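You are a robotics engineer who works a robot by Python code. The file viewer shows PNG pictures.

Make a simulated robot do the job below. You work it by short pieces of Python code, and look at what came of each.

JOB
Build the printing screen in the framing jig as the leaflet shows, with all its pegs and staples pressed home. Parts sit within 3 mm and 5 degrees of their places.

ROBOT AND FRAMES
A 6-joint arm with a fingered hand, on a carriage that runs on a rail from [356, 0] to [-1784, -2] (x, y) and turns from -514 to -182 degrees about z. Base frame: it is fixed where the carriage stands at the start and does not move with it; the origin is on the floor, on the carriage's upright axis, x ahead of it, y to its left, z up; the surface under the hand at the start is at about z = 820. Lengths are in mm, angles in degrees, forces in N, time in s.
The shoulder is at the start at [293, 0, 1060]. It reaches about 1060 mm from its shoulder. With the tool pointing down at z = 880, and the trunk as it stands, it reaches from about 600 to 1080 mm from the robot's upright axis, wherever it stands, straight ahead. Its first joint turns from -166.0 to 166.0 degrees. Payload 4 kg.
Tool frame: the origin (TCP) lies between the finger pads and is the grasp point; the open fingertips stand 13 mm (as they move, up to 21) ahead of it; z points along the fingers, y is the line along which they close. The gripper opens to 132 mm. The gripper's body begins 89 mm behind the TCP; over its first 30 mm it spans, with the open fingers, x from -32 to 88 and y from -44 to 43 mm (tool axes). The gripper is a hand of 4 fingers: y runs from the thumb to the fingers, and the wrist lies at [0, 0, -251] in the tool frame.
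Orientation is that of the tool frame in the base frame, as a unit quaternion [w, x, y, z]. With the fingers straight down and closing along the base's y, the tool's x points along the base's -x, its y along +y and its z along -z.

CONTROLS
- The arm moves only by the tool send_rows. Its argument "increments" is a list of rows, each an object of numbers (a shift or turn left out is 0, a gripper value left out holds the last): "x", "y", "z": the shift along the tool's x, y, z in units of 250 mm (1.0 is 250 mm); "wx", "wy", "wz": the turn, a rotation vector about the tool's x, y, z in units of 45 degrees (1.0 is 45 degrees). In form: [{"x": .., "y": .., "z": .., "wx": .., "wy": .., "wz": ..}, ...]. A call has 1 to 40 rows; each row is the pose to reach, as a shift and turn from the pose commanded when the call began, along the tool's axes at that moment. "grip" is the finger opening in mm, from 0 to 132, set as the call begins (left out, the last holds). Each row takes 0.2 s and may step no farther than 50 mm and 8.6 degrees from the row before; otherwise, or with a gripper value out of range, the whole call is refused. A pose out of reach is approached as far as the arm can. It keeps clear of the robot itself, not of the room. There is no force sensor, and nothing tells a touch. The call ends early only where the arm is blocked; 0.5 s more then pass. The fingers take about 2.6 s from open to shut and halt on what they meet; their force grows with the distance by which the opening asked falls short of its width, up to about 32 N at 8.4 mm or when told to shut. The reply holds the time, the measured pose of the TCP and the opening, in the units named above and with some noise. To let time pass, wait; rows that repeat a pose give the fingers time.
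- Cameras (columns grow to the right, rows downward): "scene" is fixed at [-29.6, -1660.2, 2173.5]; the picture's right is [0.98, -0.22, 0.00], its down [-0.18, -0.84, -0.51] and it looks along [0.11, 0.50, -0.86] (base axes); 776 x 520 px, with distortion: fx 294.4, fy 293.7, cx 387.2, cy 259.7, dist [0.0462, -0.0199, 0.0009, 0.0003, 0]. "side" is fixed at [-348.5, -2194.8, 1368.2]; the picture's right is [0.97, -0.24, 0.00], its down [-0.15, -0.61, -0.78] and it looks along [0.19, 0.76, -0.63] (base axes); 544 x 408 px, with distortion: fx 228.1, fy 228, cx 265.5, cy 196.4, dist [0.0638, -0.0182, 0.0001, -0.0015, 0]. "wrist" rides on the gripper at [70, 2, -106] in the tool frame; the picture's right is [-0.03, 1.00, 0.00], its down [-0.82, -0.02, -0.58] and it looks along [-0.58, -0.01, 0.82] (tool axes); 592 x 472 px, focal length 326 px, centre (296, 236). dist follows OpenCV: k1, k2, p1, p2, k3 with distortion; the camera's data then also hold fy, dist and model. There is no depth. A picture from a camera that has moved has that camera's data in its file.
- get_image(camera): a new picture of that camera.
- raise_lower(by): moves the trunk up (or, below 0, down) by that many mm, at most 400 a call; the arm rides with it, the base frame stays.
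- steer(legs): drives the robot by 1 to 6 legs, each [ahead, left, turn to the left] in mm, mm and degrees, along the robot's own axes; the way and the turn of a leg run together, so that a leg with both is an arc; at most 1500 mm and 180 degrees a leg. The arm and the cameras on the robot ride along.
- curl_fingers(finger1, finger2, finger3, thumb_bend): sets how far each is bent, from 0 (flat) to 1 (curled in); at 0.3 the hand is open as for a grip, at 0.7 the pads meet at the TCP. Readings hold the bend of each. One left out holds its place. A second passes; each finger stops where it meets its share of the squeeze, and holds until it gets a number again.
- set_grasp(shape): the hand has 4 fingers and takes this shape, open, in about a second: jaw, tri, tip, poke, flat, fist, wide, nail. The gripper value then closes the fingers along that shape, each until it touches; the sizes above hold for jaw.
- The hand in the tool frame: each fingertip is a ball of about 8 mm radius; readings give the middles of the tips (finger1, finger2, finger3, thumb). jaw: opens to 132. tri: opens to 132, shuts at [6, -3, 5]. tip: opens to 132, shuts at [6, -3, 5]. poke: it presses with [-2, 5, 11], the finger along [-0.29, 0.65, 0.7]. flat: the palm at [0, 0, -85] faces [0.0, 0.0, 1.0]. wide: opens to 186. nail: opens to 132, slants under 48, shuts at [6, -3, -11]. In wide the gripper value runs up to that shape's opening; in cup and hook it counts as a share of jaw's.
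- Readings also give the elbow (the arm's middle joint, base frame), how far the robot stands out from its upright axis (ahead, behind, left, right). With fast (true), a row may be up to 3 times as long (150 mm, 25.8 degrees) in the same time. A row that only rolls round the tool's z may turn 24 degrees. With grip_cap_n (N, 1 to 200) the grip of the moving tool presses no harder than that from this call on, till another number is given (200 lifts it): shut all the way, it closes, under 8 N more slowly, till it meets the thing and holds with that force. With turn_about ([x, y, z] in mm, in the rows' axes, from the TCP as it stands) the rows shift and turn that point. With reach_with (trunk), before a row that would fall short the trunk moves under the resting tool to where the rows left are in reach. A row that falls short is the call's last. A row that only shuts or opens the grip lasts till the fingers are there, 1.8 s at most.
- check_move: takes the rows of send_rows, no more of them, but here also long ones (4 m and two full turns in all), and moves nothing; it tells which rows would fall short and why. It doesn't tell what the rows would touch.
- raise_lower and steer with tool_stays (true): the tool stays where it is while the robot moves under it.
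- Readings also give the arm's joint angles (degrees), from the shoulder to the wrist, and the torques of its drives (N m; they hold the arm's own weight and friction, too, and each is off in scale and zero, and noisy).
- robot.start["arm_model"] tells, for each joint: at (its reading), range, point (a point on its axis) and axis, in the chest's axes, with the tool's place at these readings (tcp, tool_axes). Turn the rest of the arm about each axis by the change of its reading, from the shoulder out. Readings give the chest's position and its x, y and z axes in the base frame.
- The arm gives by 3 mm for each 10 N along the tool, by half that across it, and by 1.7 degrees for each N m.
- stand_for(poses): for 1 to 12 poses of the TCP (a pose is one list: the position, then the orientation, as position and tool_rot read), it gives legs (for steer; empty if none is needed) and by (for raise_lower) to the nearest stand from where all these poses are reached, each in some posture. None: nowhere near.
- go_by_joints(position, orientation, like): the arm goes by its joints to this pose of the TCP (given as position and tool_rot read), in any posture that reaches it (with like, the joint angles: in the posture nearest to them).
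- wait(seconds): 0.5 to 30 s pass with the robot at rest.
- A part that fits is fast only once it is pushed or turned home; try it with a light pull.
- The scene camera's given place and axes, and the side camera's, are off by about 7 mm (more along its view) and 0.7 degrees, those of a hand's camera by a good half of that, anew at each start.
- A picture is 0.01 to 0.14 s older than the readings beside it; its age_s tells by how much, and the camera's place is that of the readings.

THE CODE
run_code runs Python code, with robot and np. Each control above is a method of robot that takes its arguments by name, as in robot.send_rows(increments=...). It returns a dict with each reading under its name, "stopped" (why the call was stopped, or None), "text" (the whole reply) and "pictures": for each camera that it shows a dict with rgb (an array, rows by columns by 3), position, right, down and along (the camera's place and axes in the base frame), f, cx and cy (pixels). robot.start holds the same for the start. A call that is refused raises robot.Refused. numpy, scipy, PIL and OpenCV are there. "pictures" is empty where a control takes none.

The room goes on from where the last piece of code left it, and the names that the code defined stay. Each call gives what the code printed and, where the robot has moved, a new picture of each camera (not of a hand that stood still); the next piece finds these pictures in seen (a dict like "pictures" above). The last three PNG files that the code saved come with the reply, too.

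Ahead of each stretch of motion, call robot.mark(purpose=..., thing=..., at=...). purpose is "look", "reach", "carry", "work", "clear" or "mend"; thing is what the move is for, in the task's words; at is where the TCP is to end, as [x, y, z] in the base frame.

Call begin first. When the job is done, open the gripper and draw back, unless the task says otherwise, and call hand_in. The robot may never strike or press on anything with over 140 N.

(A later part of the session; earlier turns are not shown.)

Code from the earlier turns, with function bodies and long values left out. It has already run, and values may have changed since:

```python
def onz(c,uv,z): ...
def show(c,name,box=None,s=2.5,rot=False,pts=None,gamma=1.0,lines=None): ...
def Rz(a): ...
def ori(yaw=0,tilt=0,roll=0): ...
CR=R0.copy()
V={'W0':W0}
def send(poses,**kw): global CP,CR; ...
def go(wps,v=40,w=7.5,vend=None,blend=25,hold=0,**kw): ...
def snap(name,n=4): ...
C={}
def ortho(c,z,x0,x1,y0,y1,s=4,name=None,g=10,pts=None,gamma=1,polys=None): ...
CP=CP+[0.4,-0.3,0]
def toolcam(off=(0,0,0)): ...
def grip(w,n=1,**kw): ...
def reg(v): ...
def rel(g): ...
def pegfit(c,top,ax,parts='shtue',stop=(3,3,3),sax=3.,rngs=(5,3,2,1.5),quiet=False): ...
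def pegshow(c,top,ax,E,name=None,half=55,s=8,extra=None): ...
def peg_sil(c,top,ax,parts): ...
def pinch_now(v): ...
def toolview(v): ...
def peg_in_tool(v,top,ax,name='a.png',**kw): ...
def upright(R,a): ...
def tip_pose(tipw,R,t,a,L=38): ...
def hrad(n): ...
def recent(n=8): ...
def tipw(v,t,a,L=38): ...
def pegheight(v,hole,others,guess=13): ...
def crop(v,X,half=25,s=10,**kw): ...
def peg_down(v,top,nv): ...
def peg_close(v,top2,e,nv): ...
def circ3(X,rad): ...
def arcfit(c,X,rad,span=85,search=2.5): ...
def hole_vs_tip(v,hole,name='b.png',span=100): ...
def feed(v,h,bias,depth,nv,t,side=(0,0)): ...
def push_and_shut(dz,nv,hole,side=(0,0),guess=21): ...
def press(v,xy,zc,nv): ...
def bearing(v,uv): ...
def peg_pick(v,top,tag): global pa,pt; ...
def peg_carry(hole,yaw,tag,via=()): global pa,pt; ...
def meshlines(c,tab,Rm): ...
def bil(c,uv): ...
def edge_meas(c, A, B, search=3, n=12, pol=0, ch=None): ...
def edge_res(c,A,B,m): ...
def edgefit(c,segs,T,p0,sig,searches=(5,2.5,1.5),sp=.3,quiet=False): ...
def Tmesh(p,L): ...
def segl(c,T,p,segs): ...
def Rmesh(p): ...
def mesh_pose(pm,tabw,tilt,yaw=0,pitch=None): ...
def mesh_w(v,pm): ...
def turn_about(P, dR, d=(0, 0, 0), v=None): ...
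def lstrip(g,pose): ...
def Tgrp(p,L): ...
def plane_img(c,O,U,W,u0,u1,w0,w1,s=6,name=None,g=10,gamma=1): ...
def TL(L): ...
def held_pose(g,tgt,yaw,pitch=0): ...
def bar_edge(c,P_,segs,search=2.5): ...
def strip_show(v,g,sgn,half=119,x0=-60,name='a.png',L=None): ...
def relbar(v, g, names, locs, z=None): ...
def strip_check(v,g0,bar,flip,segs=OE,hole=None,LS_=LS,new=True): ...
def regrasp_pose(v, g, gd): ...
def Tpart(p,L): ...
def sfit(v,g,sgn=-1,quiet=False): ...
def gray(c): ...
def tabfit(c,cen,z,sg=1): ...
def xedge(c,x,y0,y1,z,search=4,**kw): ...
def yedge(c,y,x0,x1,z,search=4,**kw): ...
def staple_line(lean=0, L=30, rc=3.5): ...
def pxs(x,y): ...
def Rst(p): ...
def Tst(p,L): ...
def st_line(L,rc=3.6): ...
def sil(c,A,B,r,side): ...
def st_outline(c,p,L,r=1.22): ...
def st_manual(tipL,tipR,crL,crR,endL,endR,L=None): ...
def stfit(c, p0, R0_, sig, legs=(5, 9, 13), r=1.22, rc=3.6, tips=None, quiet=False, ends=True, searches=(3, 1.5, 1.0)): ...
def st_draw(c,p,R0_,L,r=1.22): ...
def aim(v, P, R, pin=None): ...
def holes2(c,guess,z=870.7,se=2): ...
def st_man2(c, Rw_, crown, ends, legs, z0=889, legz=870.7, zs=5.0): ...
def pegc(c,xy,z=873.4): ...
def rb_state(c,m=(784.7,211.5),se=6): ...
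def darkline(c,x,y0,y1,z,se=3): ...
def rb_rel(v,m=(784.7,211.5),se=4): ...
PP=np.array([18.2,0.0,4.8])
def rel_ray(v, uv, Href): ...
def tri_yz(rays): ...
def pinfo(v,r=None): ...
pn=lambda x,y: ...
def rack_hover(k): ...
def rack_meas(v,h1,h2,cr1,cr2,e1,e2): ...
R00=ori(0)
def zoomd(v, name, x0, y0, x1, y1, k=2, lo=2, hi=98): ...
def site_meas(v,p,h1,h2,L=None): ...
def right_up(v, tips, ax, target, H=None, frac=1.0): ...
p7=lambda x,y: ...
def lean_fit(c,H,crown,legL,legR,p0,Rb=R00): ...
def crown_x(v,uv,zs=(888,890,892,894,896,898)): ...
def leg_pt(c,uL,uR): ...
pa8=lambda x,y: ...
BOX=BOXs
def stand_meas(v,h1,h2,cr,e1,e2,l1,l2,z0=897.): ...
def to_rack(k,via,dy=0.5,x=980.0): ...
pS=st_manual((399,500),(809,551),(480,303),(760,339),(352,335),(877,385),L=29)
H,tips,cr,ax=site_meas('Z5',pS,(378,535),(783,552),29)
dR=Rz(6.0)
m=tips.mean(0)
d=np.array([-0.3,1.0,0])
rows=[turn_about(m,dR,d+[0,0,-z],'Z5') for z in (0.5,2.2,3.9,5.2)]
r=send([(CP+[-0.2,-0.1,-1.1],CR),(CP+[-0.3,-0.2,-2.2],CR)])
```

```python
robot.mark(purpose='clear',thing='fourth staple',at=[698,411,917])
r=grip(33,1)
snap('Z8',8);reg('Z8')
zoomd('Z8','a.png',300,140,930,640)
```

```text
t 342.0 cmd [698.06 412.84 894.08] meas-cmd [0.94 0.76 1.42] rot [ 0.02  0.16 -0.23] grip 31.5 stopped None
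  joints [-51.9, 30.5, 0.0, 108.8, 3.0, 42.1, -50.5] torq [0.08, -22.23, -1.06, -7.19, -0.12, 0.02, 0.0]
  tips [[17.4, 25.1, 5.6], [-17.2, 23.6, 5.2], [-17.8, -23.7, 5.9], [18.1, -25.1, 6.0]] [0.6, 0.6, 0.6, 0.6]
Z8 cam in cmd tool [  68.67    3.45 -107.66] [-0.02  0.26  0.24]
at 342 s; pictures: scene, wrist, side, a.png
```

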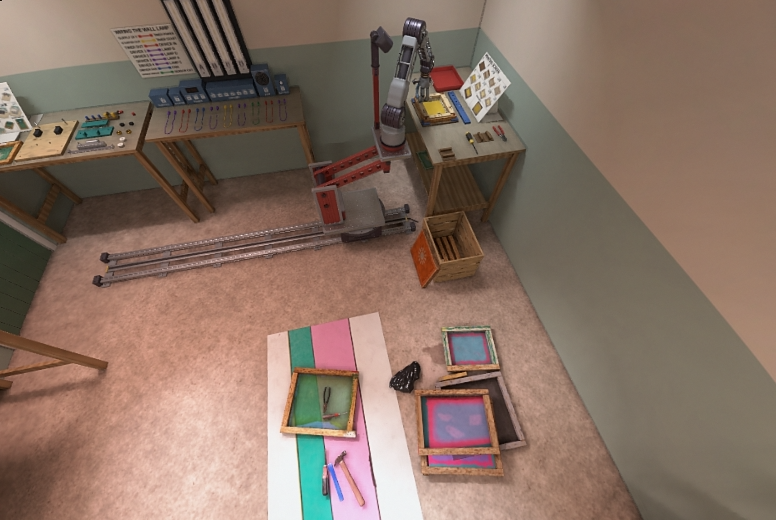

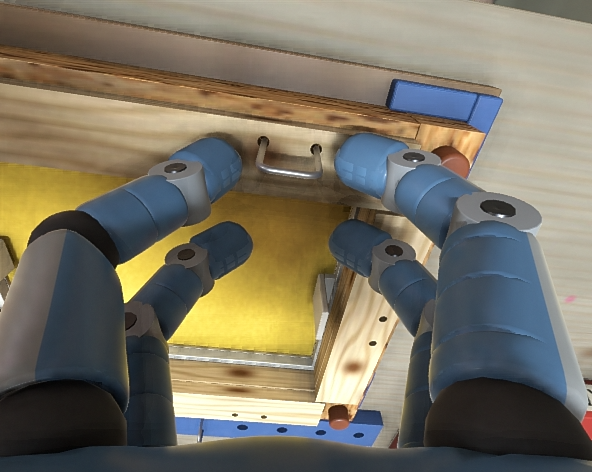

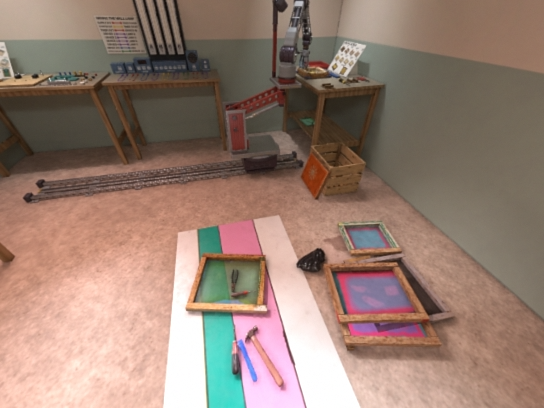

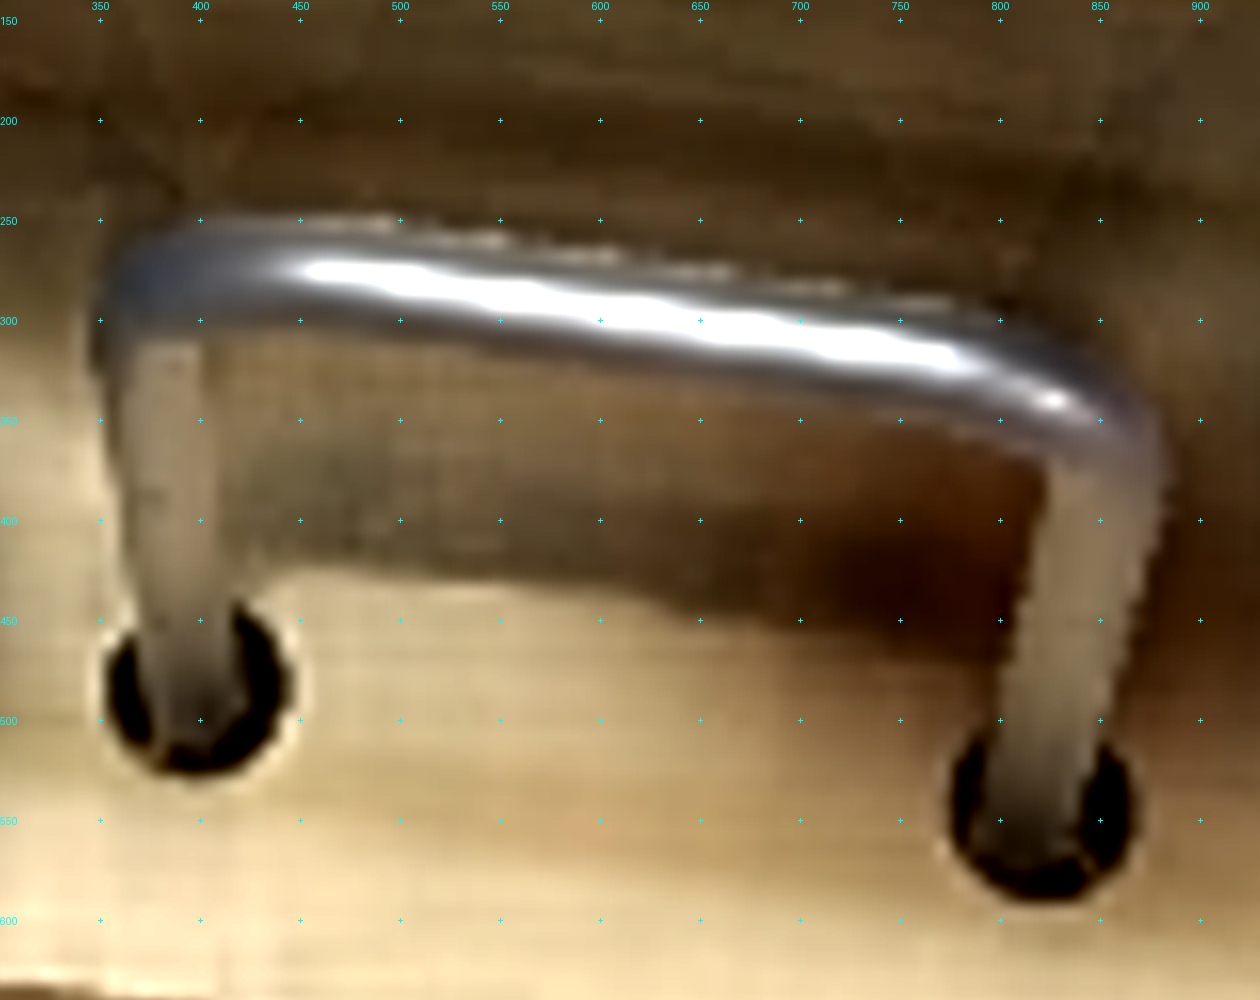

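```python
H=stand_meas('Z8',(398,484),(822,546),(616,299),(346,310),(884,382),(394,484),(818,546))
c=C['Z8']; K=onz(c,pxs(616,299),897.3); off=c['tp']-CP; print(K,off)
T=np.array([K[0]+18.2-0.2,H[:,1].mean()-1.2,917.]); print(T)
r=go([(CP+[0,0,10],CR),(T,R00)],v=7,w=4,blend=3,vend=3)
snap('Z9',8);reg('Z9')
zoomd('Z9','a.png',330,280,930,780); print(C['Z9']['tp'],C['Z9']['tp']-CP)
```

```text
holes [[679.51, 422.76], [679.54, 400.47]] sep 22.29
895.0 crown-holes [2.02 0.08] ends mid [1.22 0.1 ] w 24.79
896.0 crown-holes [1.62 0.04] ends mid [0.83 0.05] w 24.58
897.0 crown-holes [ 1.21 -0.01] ends mid [0.45 0.01] w 24.36
898.0 crown-holes [ 0.81 -0.06] ends mid [ 0.06 -0.04] w 24.14
899.0 crown-holes [ 0.4  -0.11] ends mid [-0.32 -0.09] w 23.92
legs at holes - holes [[-0.03, 0.21], [-0.03, 0.2]]
[680.62 411.59 897.3 ] [0.64 1.13 1.21]
[698.62 410.41 917.  ]
t 343.5 cmd [698.62 410.41 917.  ] meas-cmd [ 1.98  0.99 -0.3 ] rot [0.   0.   0.23] grip 31.6 stopped None
  joints [-52.6, 27.7, 0.0, 109.5, 0.0, 42.8, -37.5] torq [0.42, -21.68, -1.34, -7.39, -0.22, 0.02, -0.02]
Z9 cam in cmd tool [  69.42    3.59 -105.7 ] [ 0.02  0.02 -0.07]
[699.65 411.54 916.72] [ 1.03  1.12 -0.28]
at 344 s; pictures: scene, wrist, side, a.png
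```

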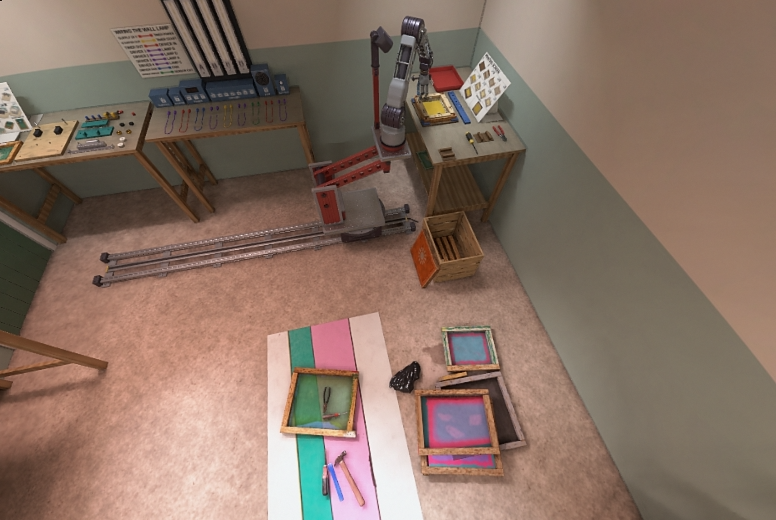

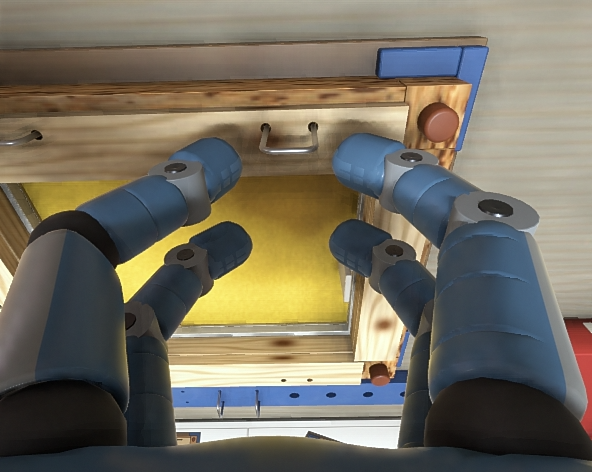

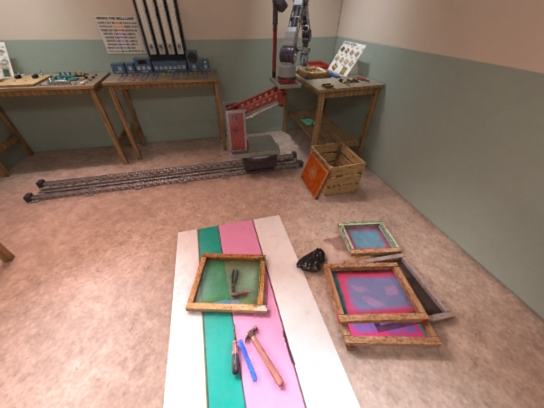

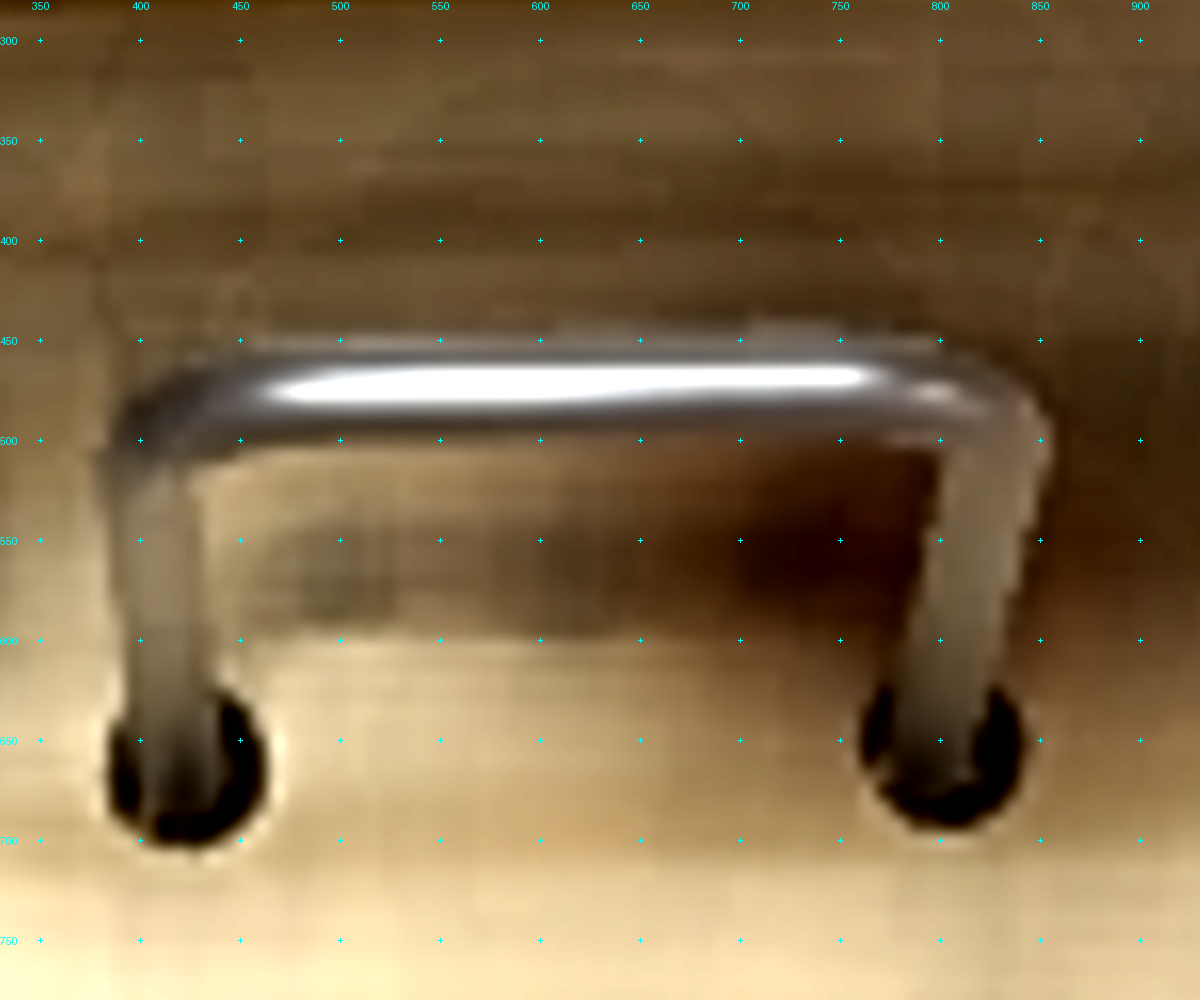

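```python
H=stand_meas('Z9',(423,662),(801,653),(618,472),(381,512),(855,503),(418,662),(796,653))
c=C['Z9']; print('press point - holes',(c['tp']+c['tR']@PP-H.mean(0)))
robot.mark(purpose='work',thing='fourth staple (press it home in the near long strip)',at=[697.6,410.4,883])
r=send([(CP+[0,0,0],CR)]*7,grip=0,grip_cap_n=200); print(r['fingertips'])
r=go([(CP+[0,0,-5],CR),(CP+[-0.9,0,-14],CR)],v=2,blend=1,vend=2,hold=1)
snap('Z10',6);reg('Z10'); pinfo('Z10'); print(C['Z10']['tp'])
show(C['Z10'],'a.png',(186,60,406,260),5,rot=True)
```

```text
holes [[680.34, 422.79], [680.36, 400.74]] sep 22.05
895.0 crown-holes [1.93 0.03] ends mid [ 1.38 -0.02] w 24.73
896.0 crown-holes [1.55 0.06] ends mid [1.02 0.01] w 24.54
897.0 crown-holes [1.17 0.1 ] ends mid [0.65 0.04] w 24.36
898.0 crown-holes [0.79 0.13] ends mid [0.29 0.07] w 24.17
899.0 crown-holes [0.41 0.16] ends mid [-0.08  0.1 ] w 23.98
legs at holes - holes [[0.01, 0.29], [0.01, 0.29]]
press point - holes [ 1.1  -0.27 41.22]
t 345.9 cmd [698.62 410.41 917.  ] meas-cmd [2.18 1.09 0.  ] rot [0.   0.   0.23] grip 0.1 stopped None
  joints [-52.6, 27.7, 0.0, 109.4, 0.1, 42.9, -37.6] torq [0.39, -21.51, -1.13, -7.17, -0.15, 0.02, 0.03]
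[[18.5, 5.3, 5.2], [-17.8, 6.3, 4.4], [-17.7, -2.2, 3.3], [19.0, -3.1, 5.0]]
t 347.9 cmd [697.72 410.41 903.  ] meas-cmd [-0.22  3.59  2.7 ] rot [0.23 0.23 0.11] grip 0.1 stopped None
  joints [-52.7, 28.8, 0.0, 109.7, 0.3, 41.5, -37.7] torq [0.53, -18.46, -1.06, -5.68, -0.17, 0.14, -0.07]
Z10 cam in cmd tool [  69.12    4.59 -109.4 ] [-0.12  0.14 -0.15]
Z10 tcp over strip 35.2 dev z 2.9 tips [[17.5, 5.6, 5.5], [19.0, -3.1, 5.0]] crown top over strip ~ 21.3
[698.03 413.46 905.94]
at 348 s; pictures: scene, wrist, side, a.png
```

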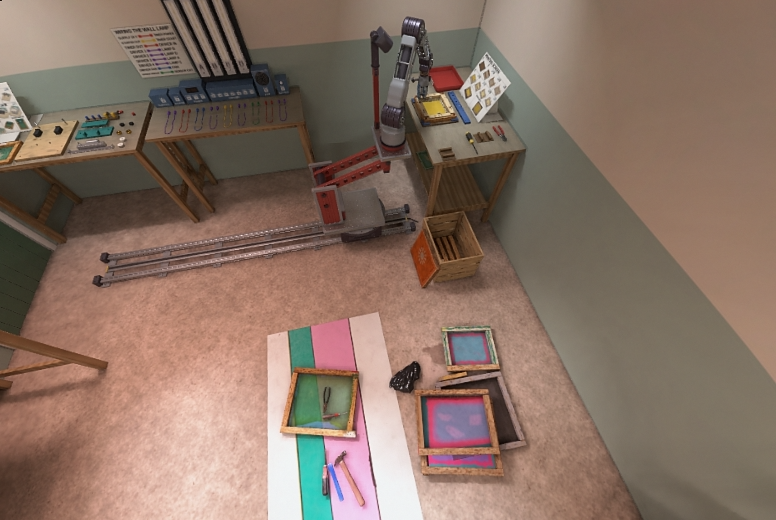

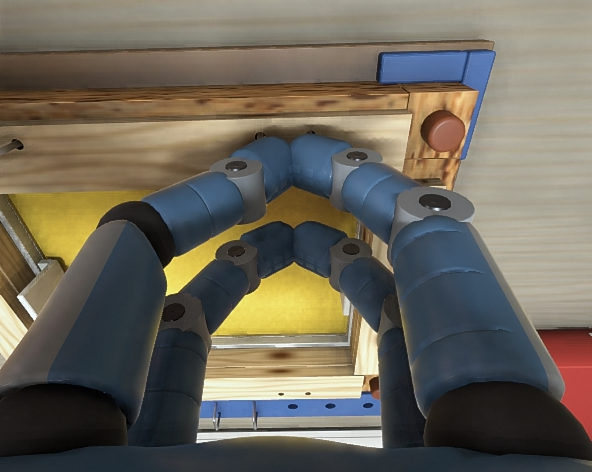

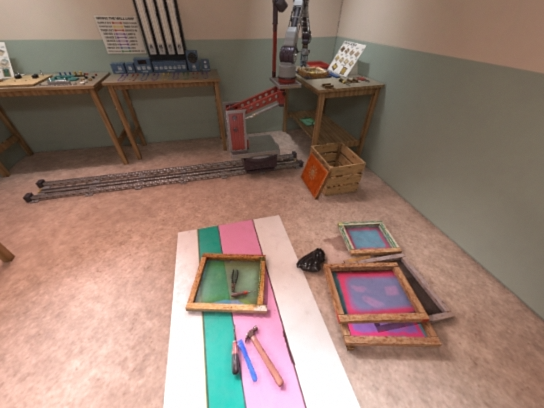

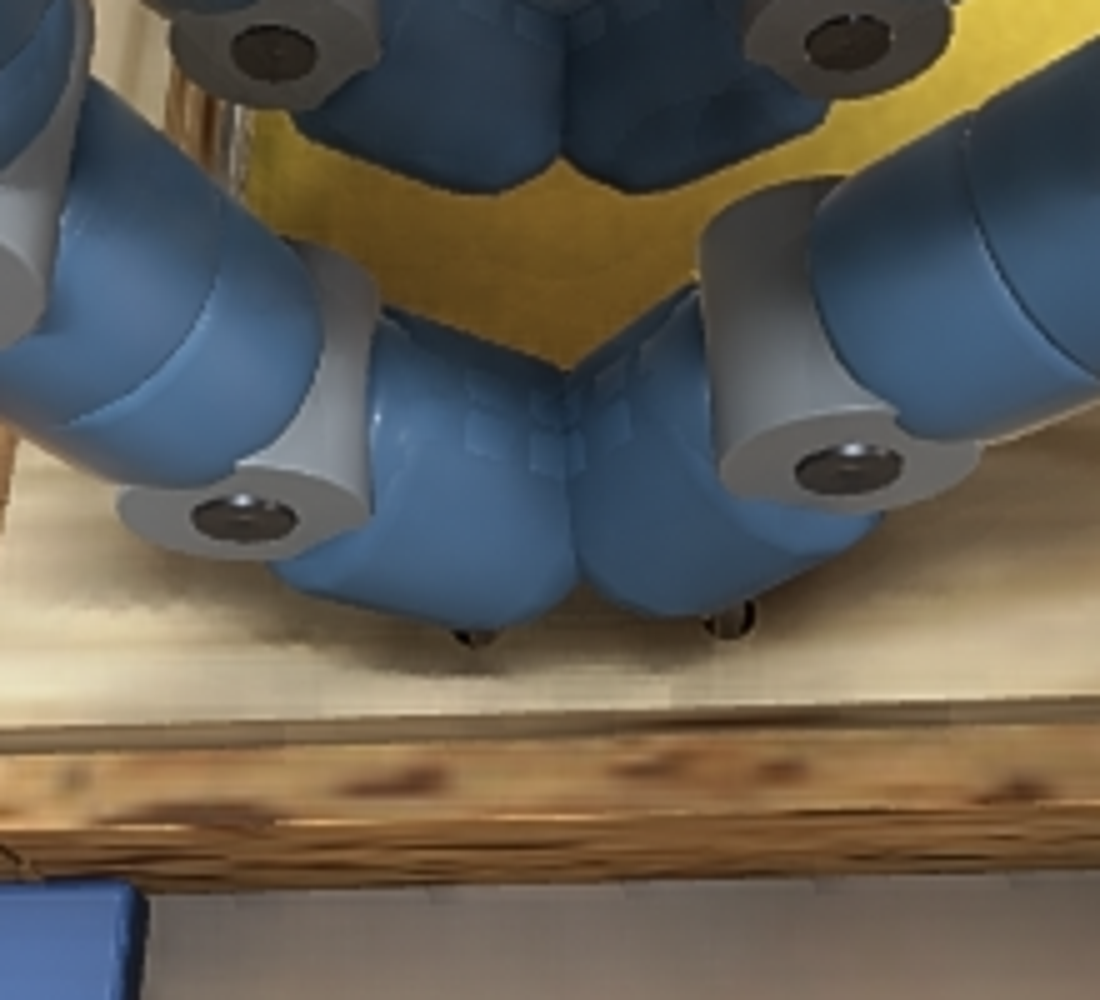

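```python
r=go([(np.r_[CP[:2]+[0.2,-0.6],883.],CR)],v=3,vend=2,hold=1)
snap('Z11',6);reg('Z11'); pinfo('Z11'); print(C['Z11']['tp'])
c=C['Z11'];print('near bar outer',xedge(c,664.5,350,440,861.65,3)[0],'strip outer',xedge(c,671.5,350,440,870.7,3)[0])
```

```text
t 349.6 cmd [697.92 409.81 883.  ] meas-cmd [ 1.58  2.29 14.  ] rot [0.34 0.69 0.23] grip 0.1 stopped None
  joints [-52.3, 29.8, 0.0, 109.8, 1.2, 40.6, -38.8] torq [0.13, -6.67, -1.47, -0.02, -0.3, -0.71, -0.01]
Z11 cam in cmd tool [  67.62    3.39 -121.2 ] [-0.39  0.8  -0.13]
Z11 tcp over strip 26.4 dev z 14.1 tips [[18.5, 5.1, 3.6], [18.5, -4.1, 4.0]] crown top over strip ~ 13.9
[698.96 412.13 897.13]
near bar outer [664.86 395.07] strip outer [671.66 395.08]
at 350 s; pictures: scene, wrist, side
```

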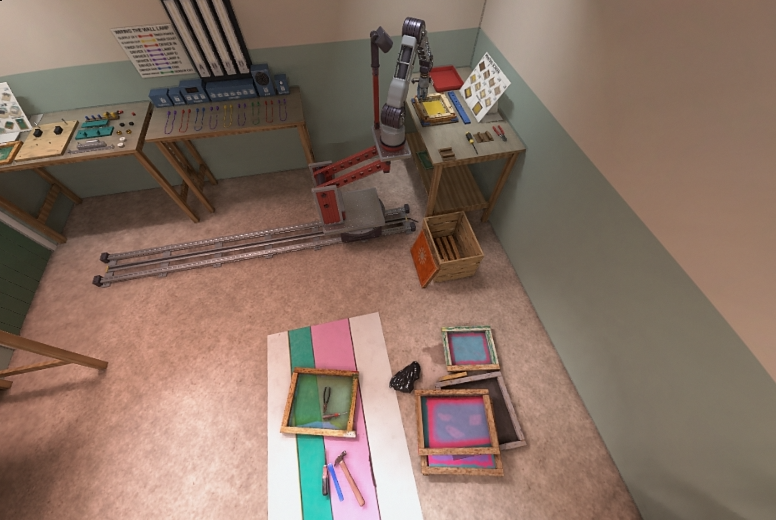

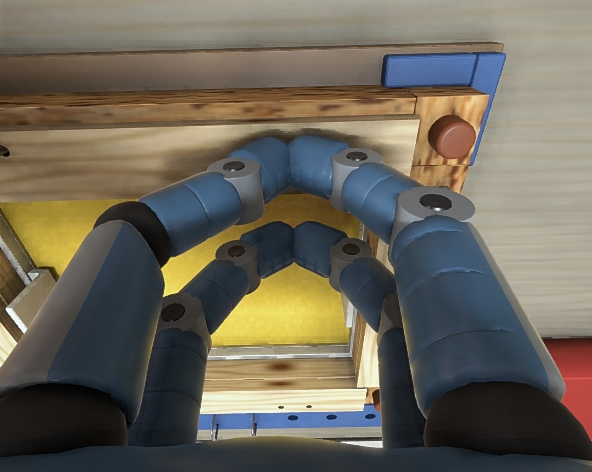

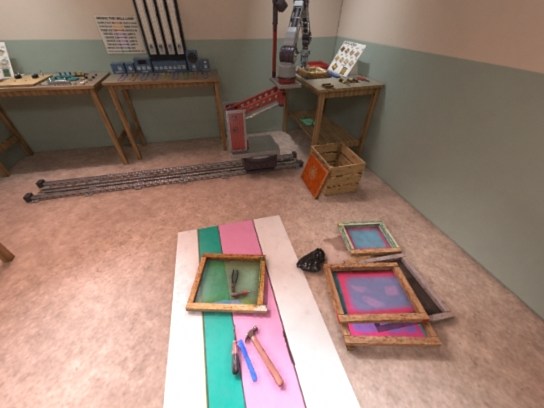

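```python
def widths(v,ys,xo,xi,ye=None):
    c=C[v]; out=[]
    for y0,y1 in ys:
        a=xedge(c,xo,y0,y1,870.7,2)[0][0]; b=xedge(c,xi,y0,y1,870.7,2)[0][0]; out.append(round(b-a,2))
    print(v,'tp z %.2f'%c['tp'][2],'cam z %.2f'%c['position'][2],'strip width',out,'tips z',np.array(V[v]['r']['fingertips'])[[0,3],2], 'tilt',np.degrees(c['tR'][2,0]).round(2))
for v in ['Z9','Z10','Z11']: widths(v,[(305,325),(325,345)],671.9,703.9)
for v in ['Y8','Y9','Y10']: widths(v,[(355,372),(372,390)],671.9,703.9)
for v in ['Z9','Z10','Z11']:
    c=C[v]; print(v,'end',yedge(c,466,673,685,870.7,4)[0],'peg-end of bar',yedge(c,495.6,666,690,861.65,4)[0],'jig block end',)
ortho(C['Z11'],870.7,655,715,280,510,5,'a.png');ortho(C['Z10'],870.7,655,715,280,510,5,'b.png');ortho(C['Z9'],870.7,655,715,280,510,5,'c.png')
```

```text
Z9 tp z 916.72 cam z 1023.93 strip width [np.float64(32.05), np.float64(30.37)] tips z [6.1 6. ] tilt 0.02
Z10 tp z 905.94 cam z 1013.36 strip width [np.float64(32.14), np.float64(32.12)] tips z [5.5 5. ] tilt 0.19
Z11 tp z 897.13 cam z 1005.22 strip width [np.float64(32.15), np.float64(33.14)] tips z [3.6 4. ] tilt 0.75
Y8 tp z 917.41 cam z 1024.77 strip width [np.float64(32.29), np.float64(32.3)] tips z [4.7 5.5] tilt 0.15
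Y9 tp z 904.85 cam z 1012.40 strip width [np.float64(32.15), np.float64(32.22)] tips z [4.4 3.8] tilt 0.31
Y10 tp z 896.01 cam z 1004.29 strip width [np.float64(31.97), np.float64(32.13)] tips z [4.5 3.8] tilt 0.93
Z9 end [678.84 465.9 ] peg-end of bar [677.6  496.11] jig block end
Z10 end [678.93 466.4 ] peg-end of bar [677.75 496.7 ] jig block end
Z11 end [678.8  465.78] peg-end of bar [677.59 496.18] jig block end
at 350 s; pictures: a.png, b.png, c.png
```

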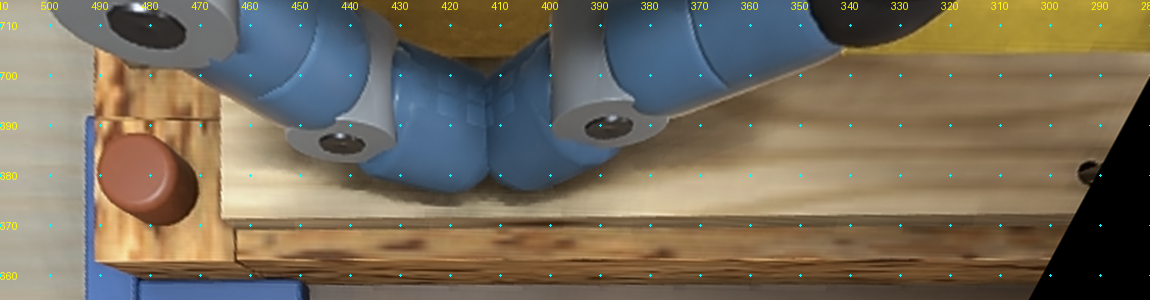

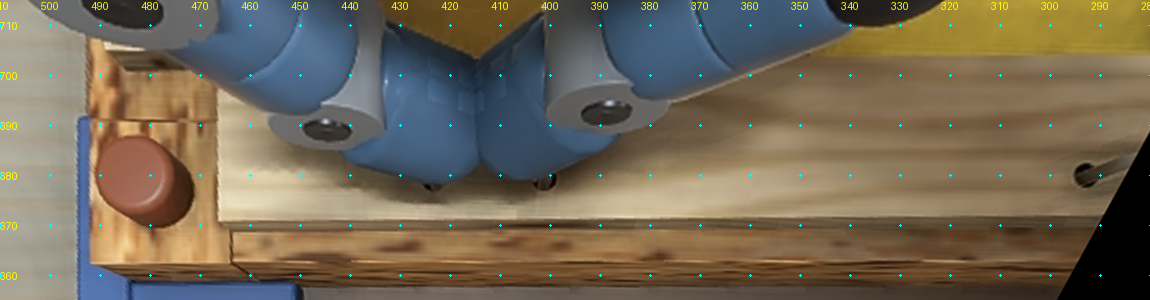

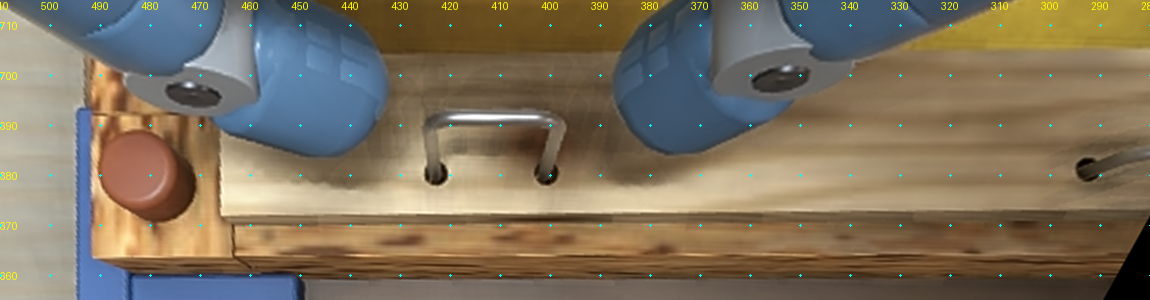

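```python
r=go([(CP+[0,0,-5],CR)],v=2.5,vend=2,hold=1)
snap('Z12',6);reg('Z12'); pinfo('Z12'); print(C['Z12']['tp'])
widths('Z12',[(305,325)],671.9,703.9)
c=C['Z12']; print('end',yedge(c,466,673,685,870.7,4)[0])
ortho(C['Z12'],870.7,655,715,280,510,5,'a.png')
```

```text
t 350.5 cmd [697.92 409.81 878.  ] meas-cmd [-0.02  2.29 18.8 ] rot [0.34 0.92 0.23] grip 0.1 stopped None
  joints [-52.2, 30.0, 0.0, 109.6, 1.6, 40.8, -39.2] torq [-0.73, -0.06, -1.4, 3.13, -0.08, -1.11, 0.04]
Z12 cam in cmd tool [  66.62    4.09 -126.6 ] [-0.48  1.07 -0.36]
Z12 tcp over strip 26.1 dev z 18.8 tips [[18.5, 5.1, 3.6], [18.5, -4.1, 4.0]] crown top over strip ~ 13.6
[698.53 412.5  896.84]
Z12 tp z 896.84 cam z 1005.24 strip width [np.float64(32.28)] tips z [3.6 4. ] tilt 1.03
end [678.85 465.99]
at 351 s; pictures: scene, wrist, side, a.png
```

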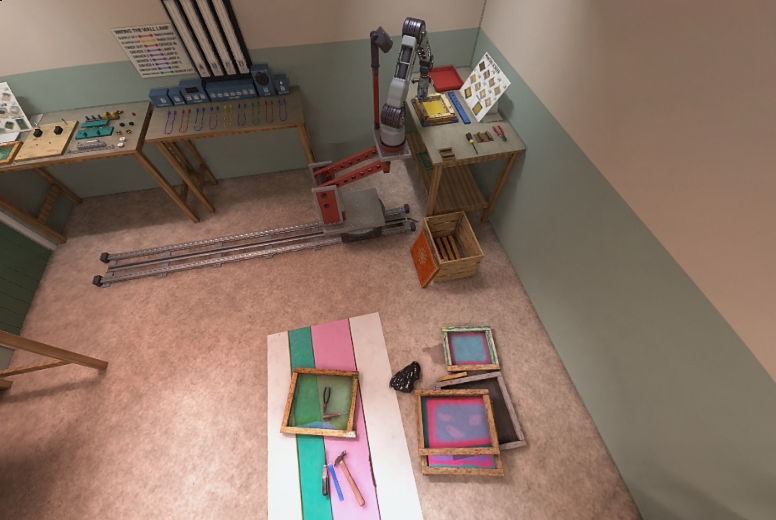

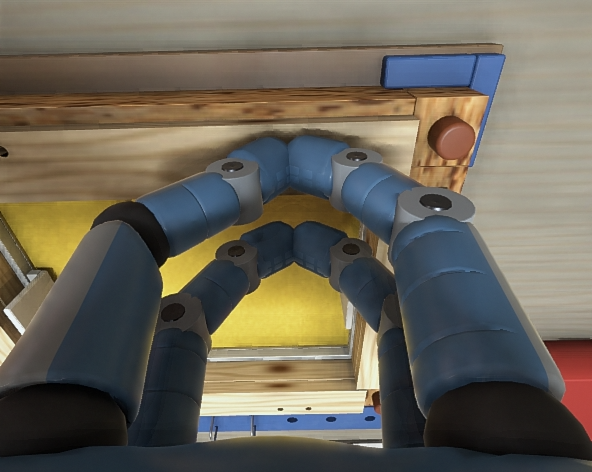

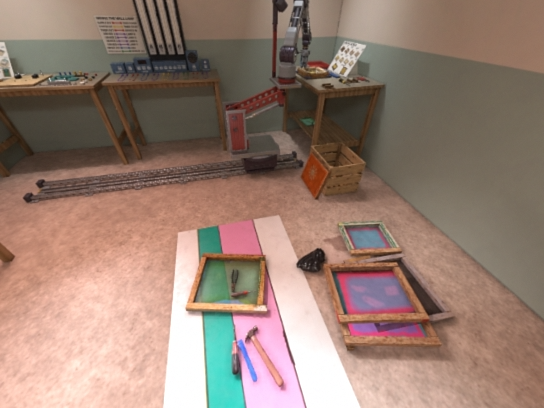

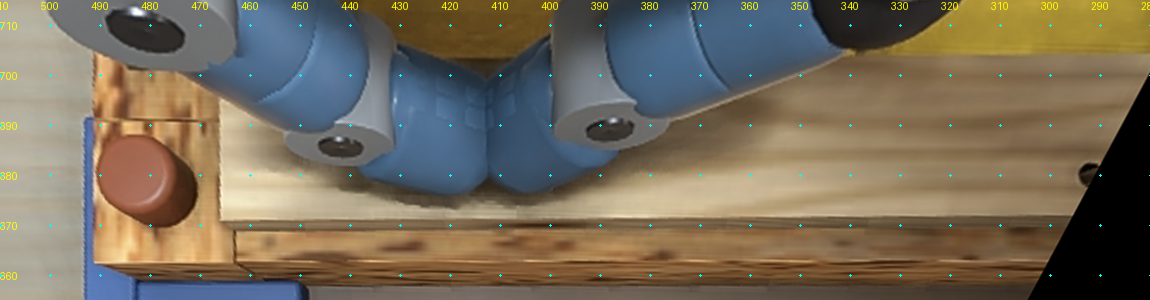

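```python
robot.mark(purpose='clear',thing='fourth staple',at=[697.9,409.8,906])
r=go([(np.r_[CP[:2],906.],R00)],v=12,vend=12)
Rk=ori(-91.1)
def to_rack(k,via,dy=1.1,x=979.9):
    T=np.array([x,166+40*(k-1)-19.15+dy,852.4])
    robot.mark(purpose='reach',thing=['','first','second','third','fourth','fifth','sixth'][k]+' staple',at=list(T))
    return go(via+[(T+[0,0,38],Rk),(T,Rk)],v=34,w=7.5,blend=12,vend=3,hold=1,grip=33)
r=to_rack(5,[(np.array([712,405,915.]),ori(-4)),(np.array([966,312,915.]),ori(-87))])
snap('AA1',6);reg('AA1'); print(r['fingertips'])
show(C['AA1'],'a.png',BOX,8,rot=True)
```

```text
t 351.6 cmd [697.92 409.81 906.  ] meas-cmd [-1.32  1.39  0.3 ] rot [0.   0.11 0.23] grip 0.1 stopped None
  joints [-52.7, 28.5, 0.0, 110.0, 0.1, 41.5, -37.5] torq [0.54, -21.68, -1.41, -6.94, -0.26, -0.08, 0.05]
t 355.3 cmd [979.9  307.95 852.4 ] meas-cmd [ 2.2   0.35 -1.  ] rot [0.24 0.08 0.13] grip 32.6 stopped None
  joints [-27.3, 49.8, 0.0, 78.0, 0.3, 52.1, 28.1] torq [0.41, -29.57, -1.25, -8.24, -0.11, -0.01, 0.02]
AA1 cam in cmd tool [  70.68    0.94 -106.5 ] [ 0.08  0.14 -0.1 ]
[[17.6, 25.0, 4.7], [-18.7, 23.9, 5.2], [-17.7, -23.7, 4.5], [18.4, -24.1, 5.9]]
at 355 s; pictures: scene, wrist, side, a.png
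```

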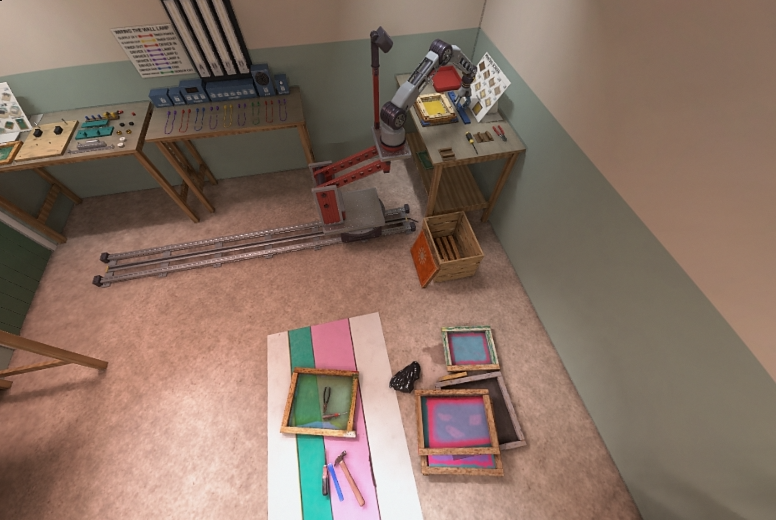

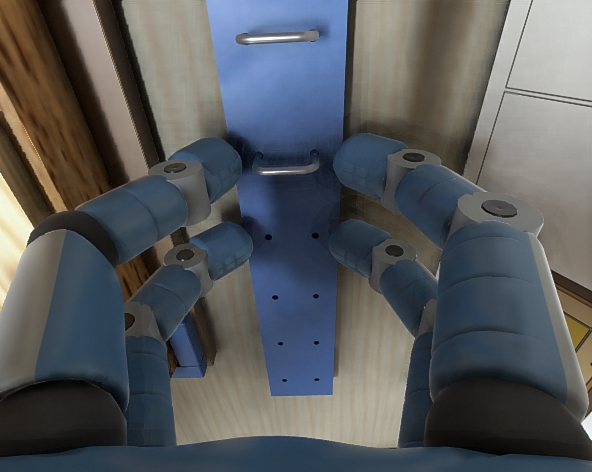

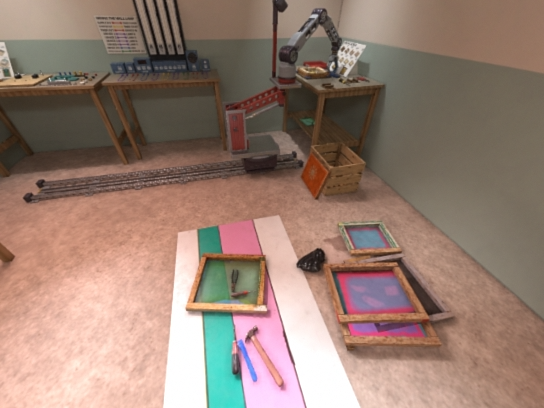

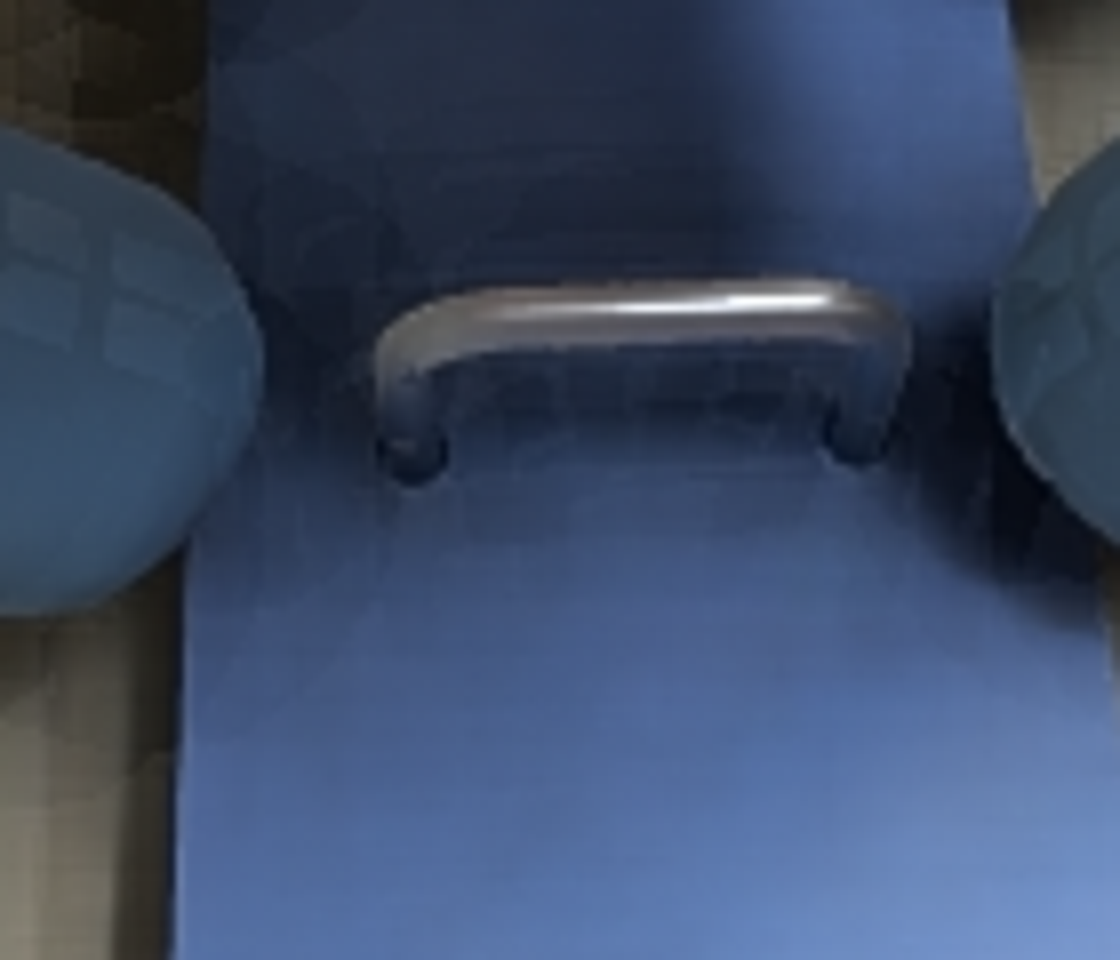

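```python
r=grip(20,3,grip_cap_n=5)
r=grip(20,1,grip_cap_n=16)
snap('AA2');reg('AA2')
show(C['AA2'],'a.png',BOX,8,rot=True)
```

```text
t 356.5 cmd [979.9  307.95 852.4 ] meas-cmd [ 2.1   0.25 -0.7 ] rot [0.24 0.08 0.13] grip 21.9 stopped None
  joints [-27.3, 49.8, 0.0, 78.0, 0.3, 52.2, 28.1] torq [0.3, -29.79, -1.3, -8.11, -0.14, -0.12, 0.04]
  tips [[17.4, 18.4, 4.3], [-18.0, 11.5, 2.1], [-18.7, -12.1, 2.2], [18.0, -18.6, 5.8]] [0.64, 0.69, 0.68, 0.63]
t 357.2 cmd [979.9  307.95 852.4 ] meas-cmd [ 2.1   0.25 -0.7 ] rot [ 0.24  0.08 -0.03] grip 19.9 stopped None
  joints [-27.3, 49.8, 0.0, 78.0, 0.3, 52.2, 28.1] torq [0.22, -29.46, -0.92, -8.49, -0.12, -0.11, 0.01]
  tips [[18.4, 18.1, 4.7], [-17.9, 7.4, 2.4], [-18.4, -9.3, 2.2], [18.0, -18.6, 5.8]] [0.64, 0.71, 0.71, 0.64]
AA2 cam in cmd tool [  70.58    0.95 -106.8 ] [ 0.09  0.15 -0.09]
at 357 s; pictures: scene, wrist, side, a.png
```

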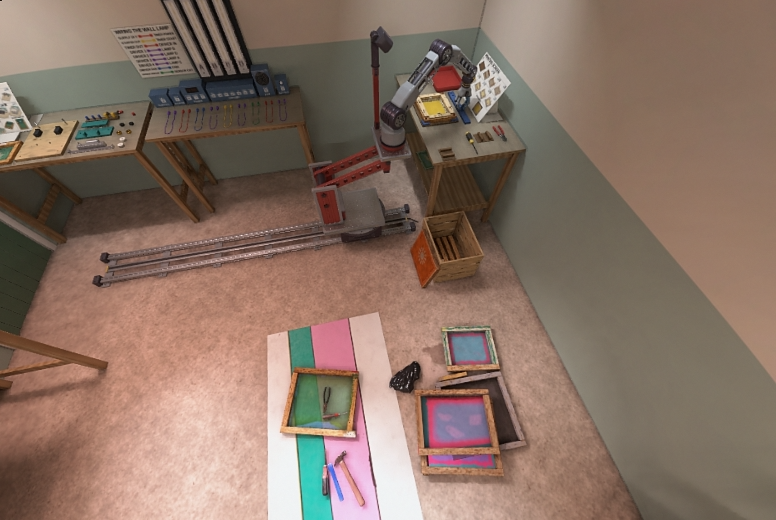

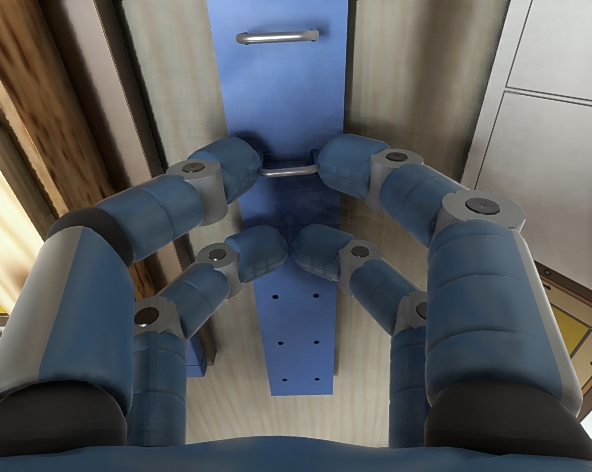

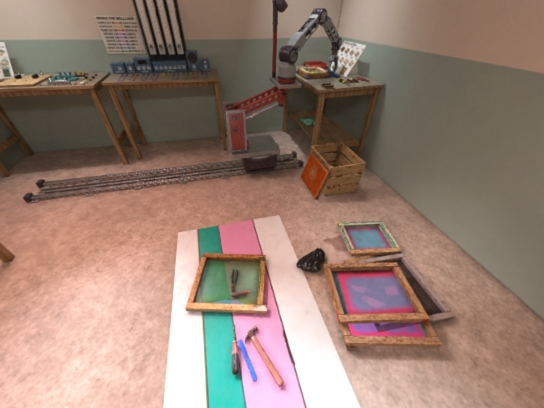

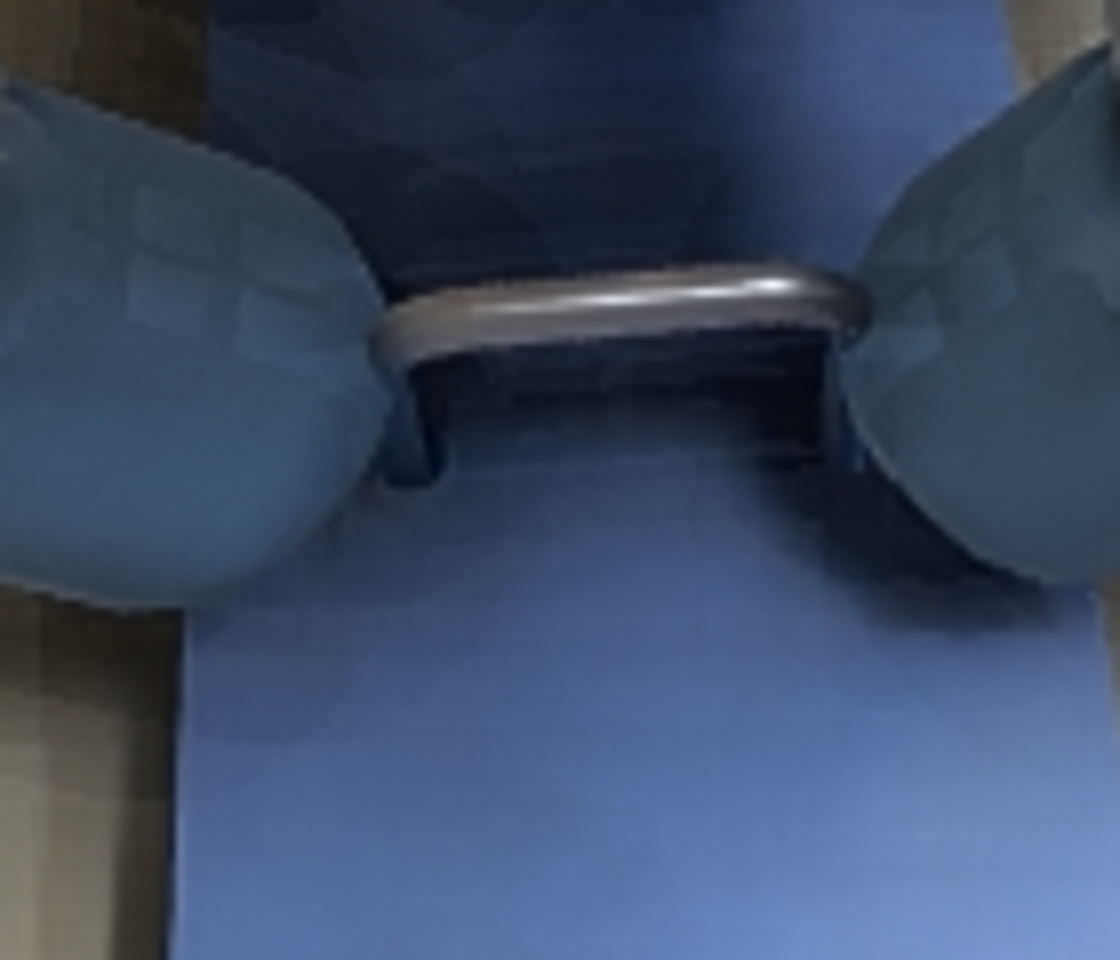

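```python
Pp=CP+CR@np.array([18.3,0,4.6])
r=send([turn_about(Pp,Rz(a)) for a in (0,1.6,3.2)],grip=20,grip_cap_n=5); print(r['fingertips'])
snap('AA3');reg('AA3')
show(C['AA3'],'a.png',BOX,8,rot=True)
```

```text
t 358.3 cmd [980.92 307.96 852.4 ] meas-cmd [ 1.18  0.24 -1.4 ] rot [ 0.32  0.17 -0.16] grip 19.3 stopped None
  joints [-27.2, 49.8, 0.0, 78.1, 0.3, 52.1, 25.0] torq [-0.16, -29.04, -1.17, -7.44, -0.16, -0.1, 0.09]
[[18.5, 19.3, 5.2], [-17.2, 11.3, 3.6], [-17.6, -11.8, 2.7], [18.0, -17.2, 5.0]]
AA3 cam in cmd tool [  70.75    1.17 -106.4 ] [0.1  0.36 0.08]
at 358 s; pictures: scene, wrist, side, a.png
```

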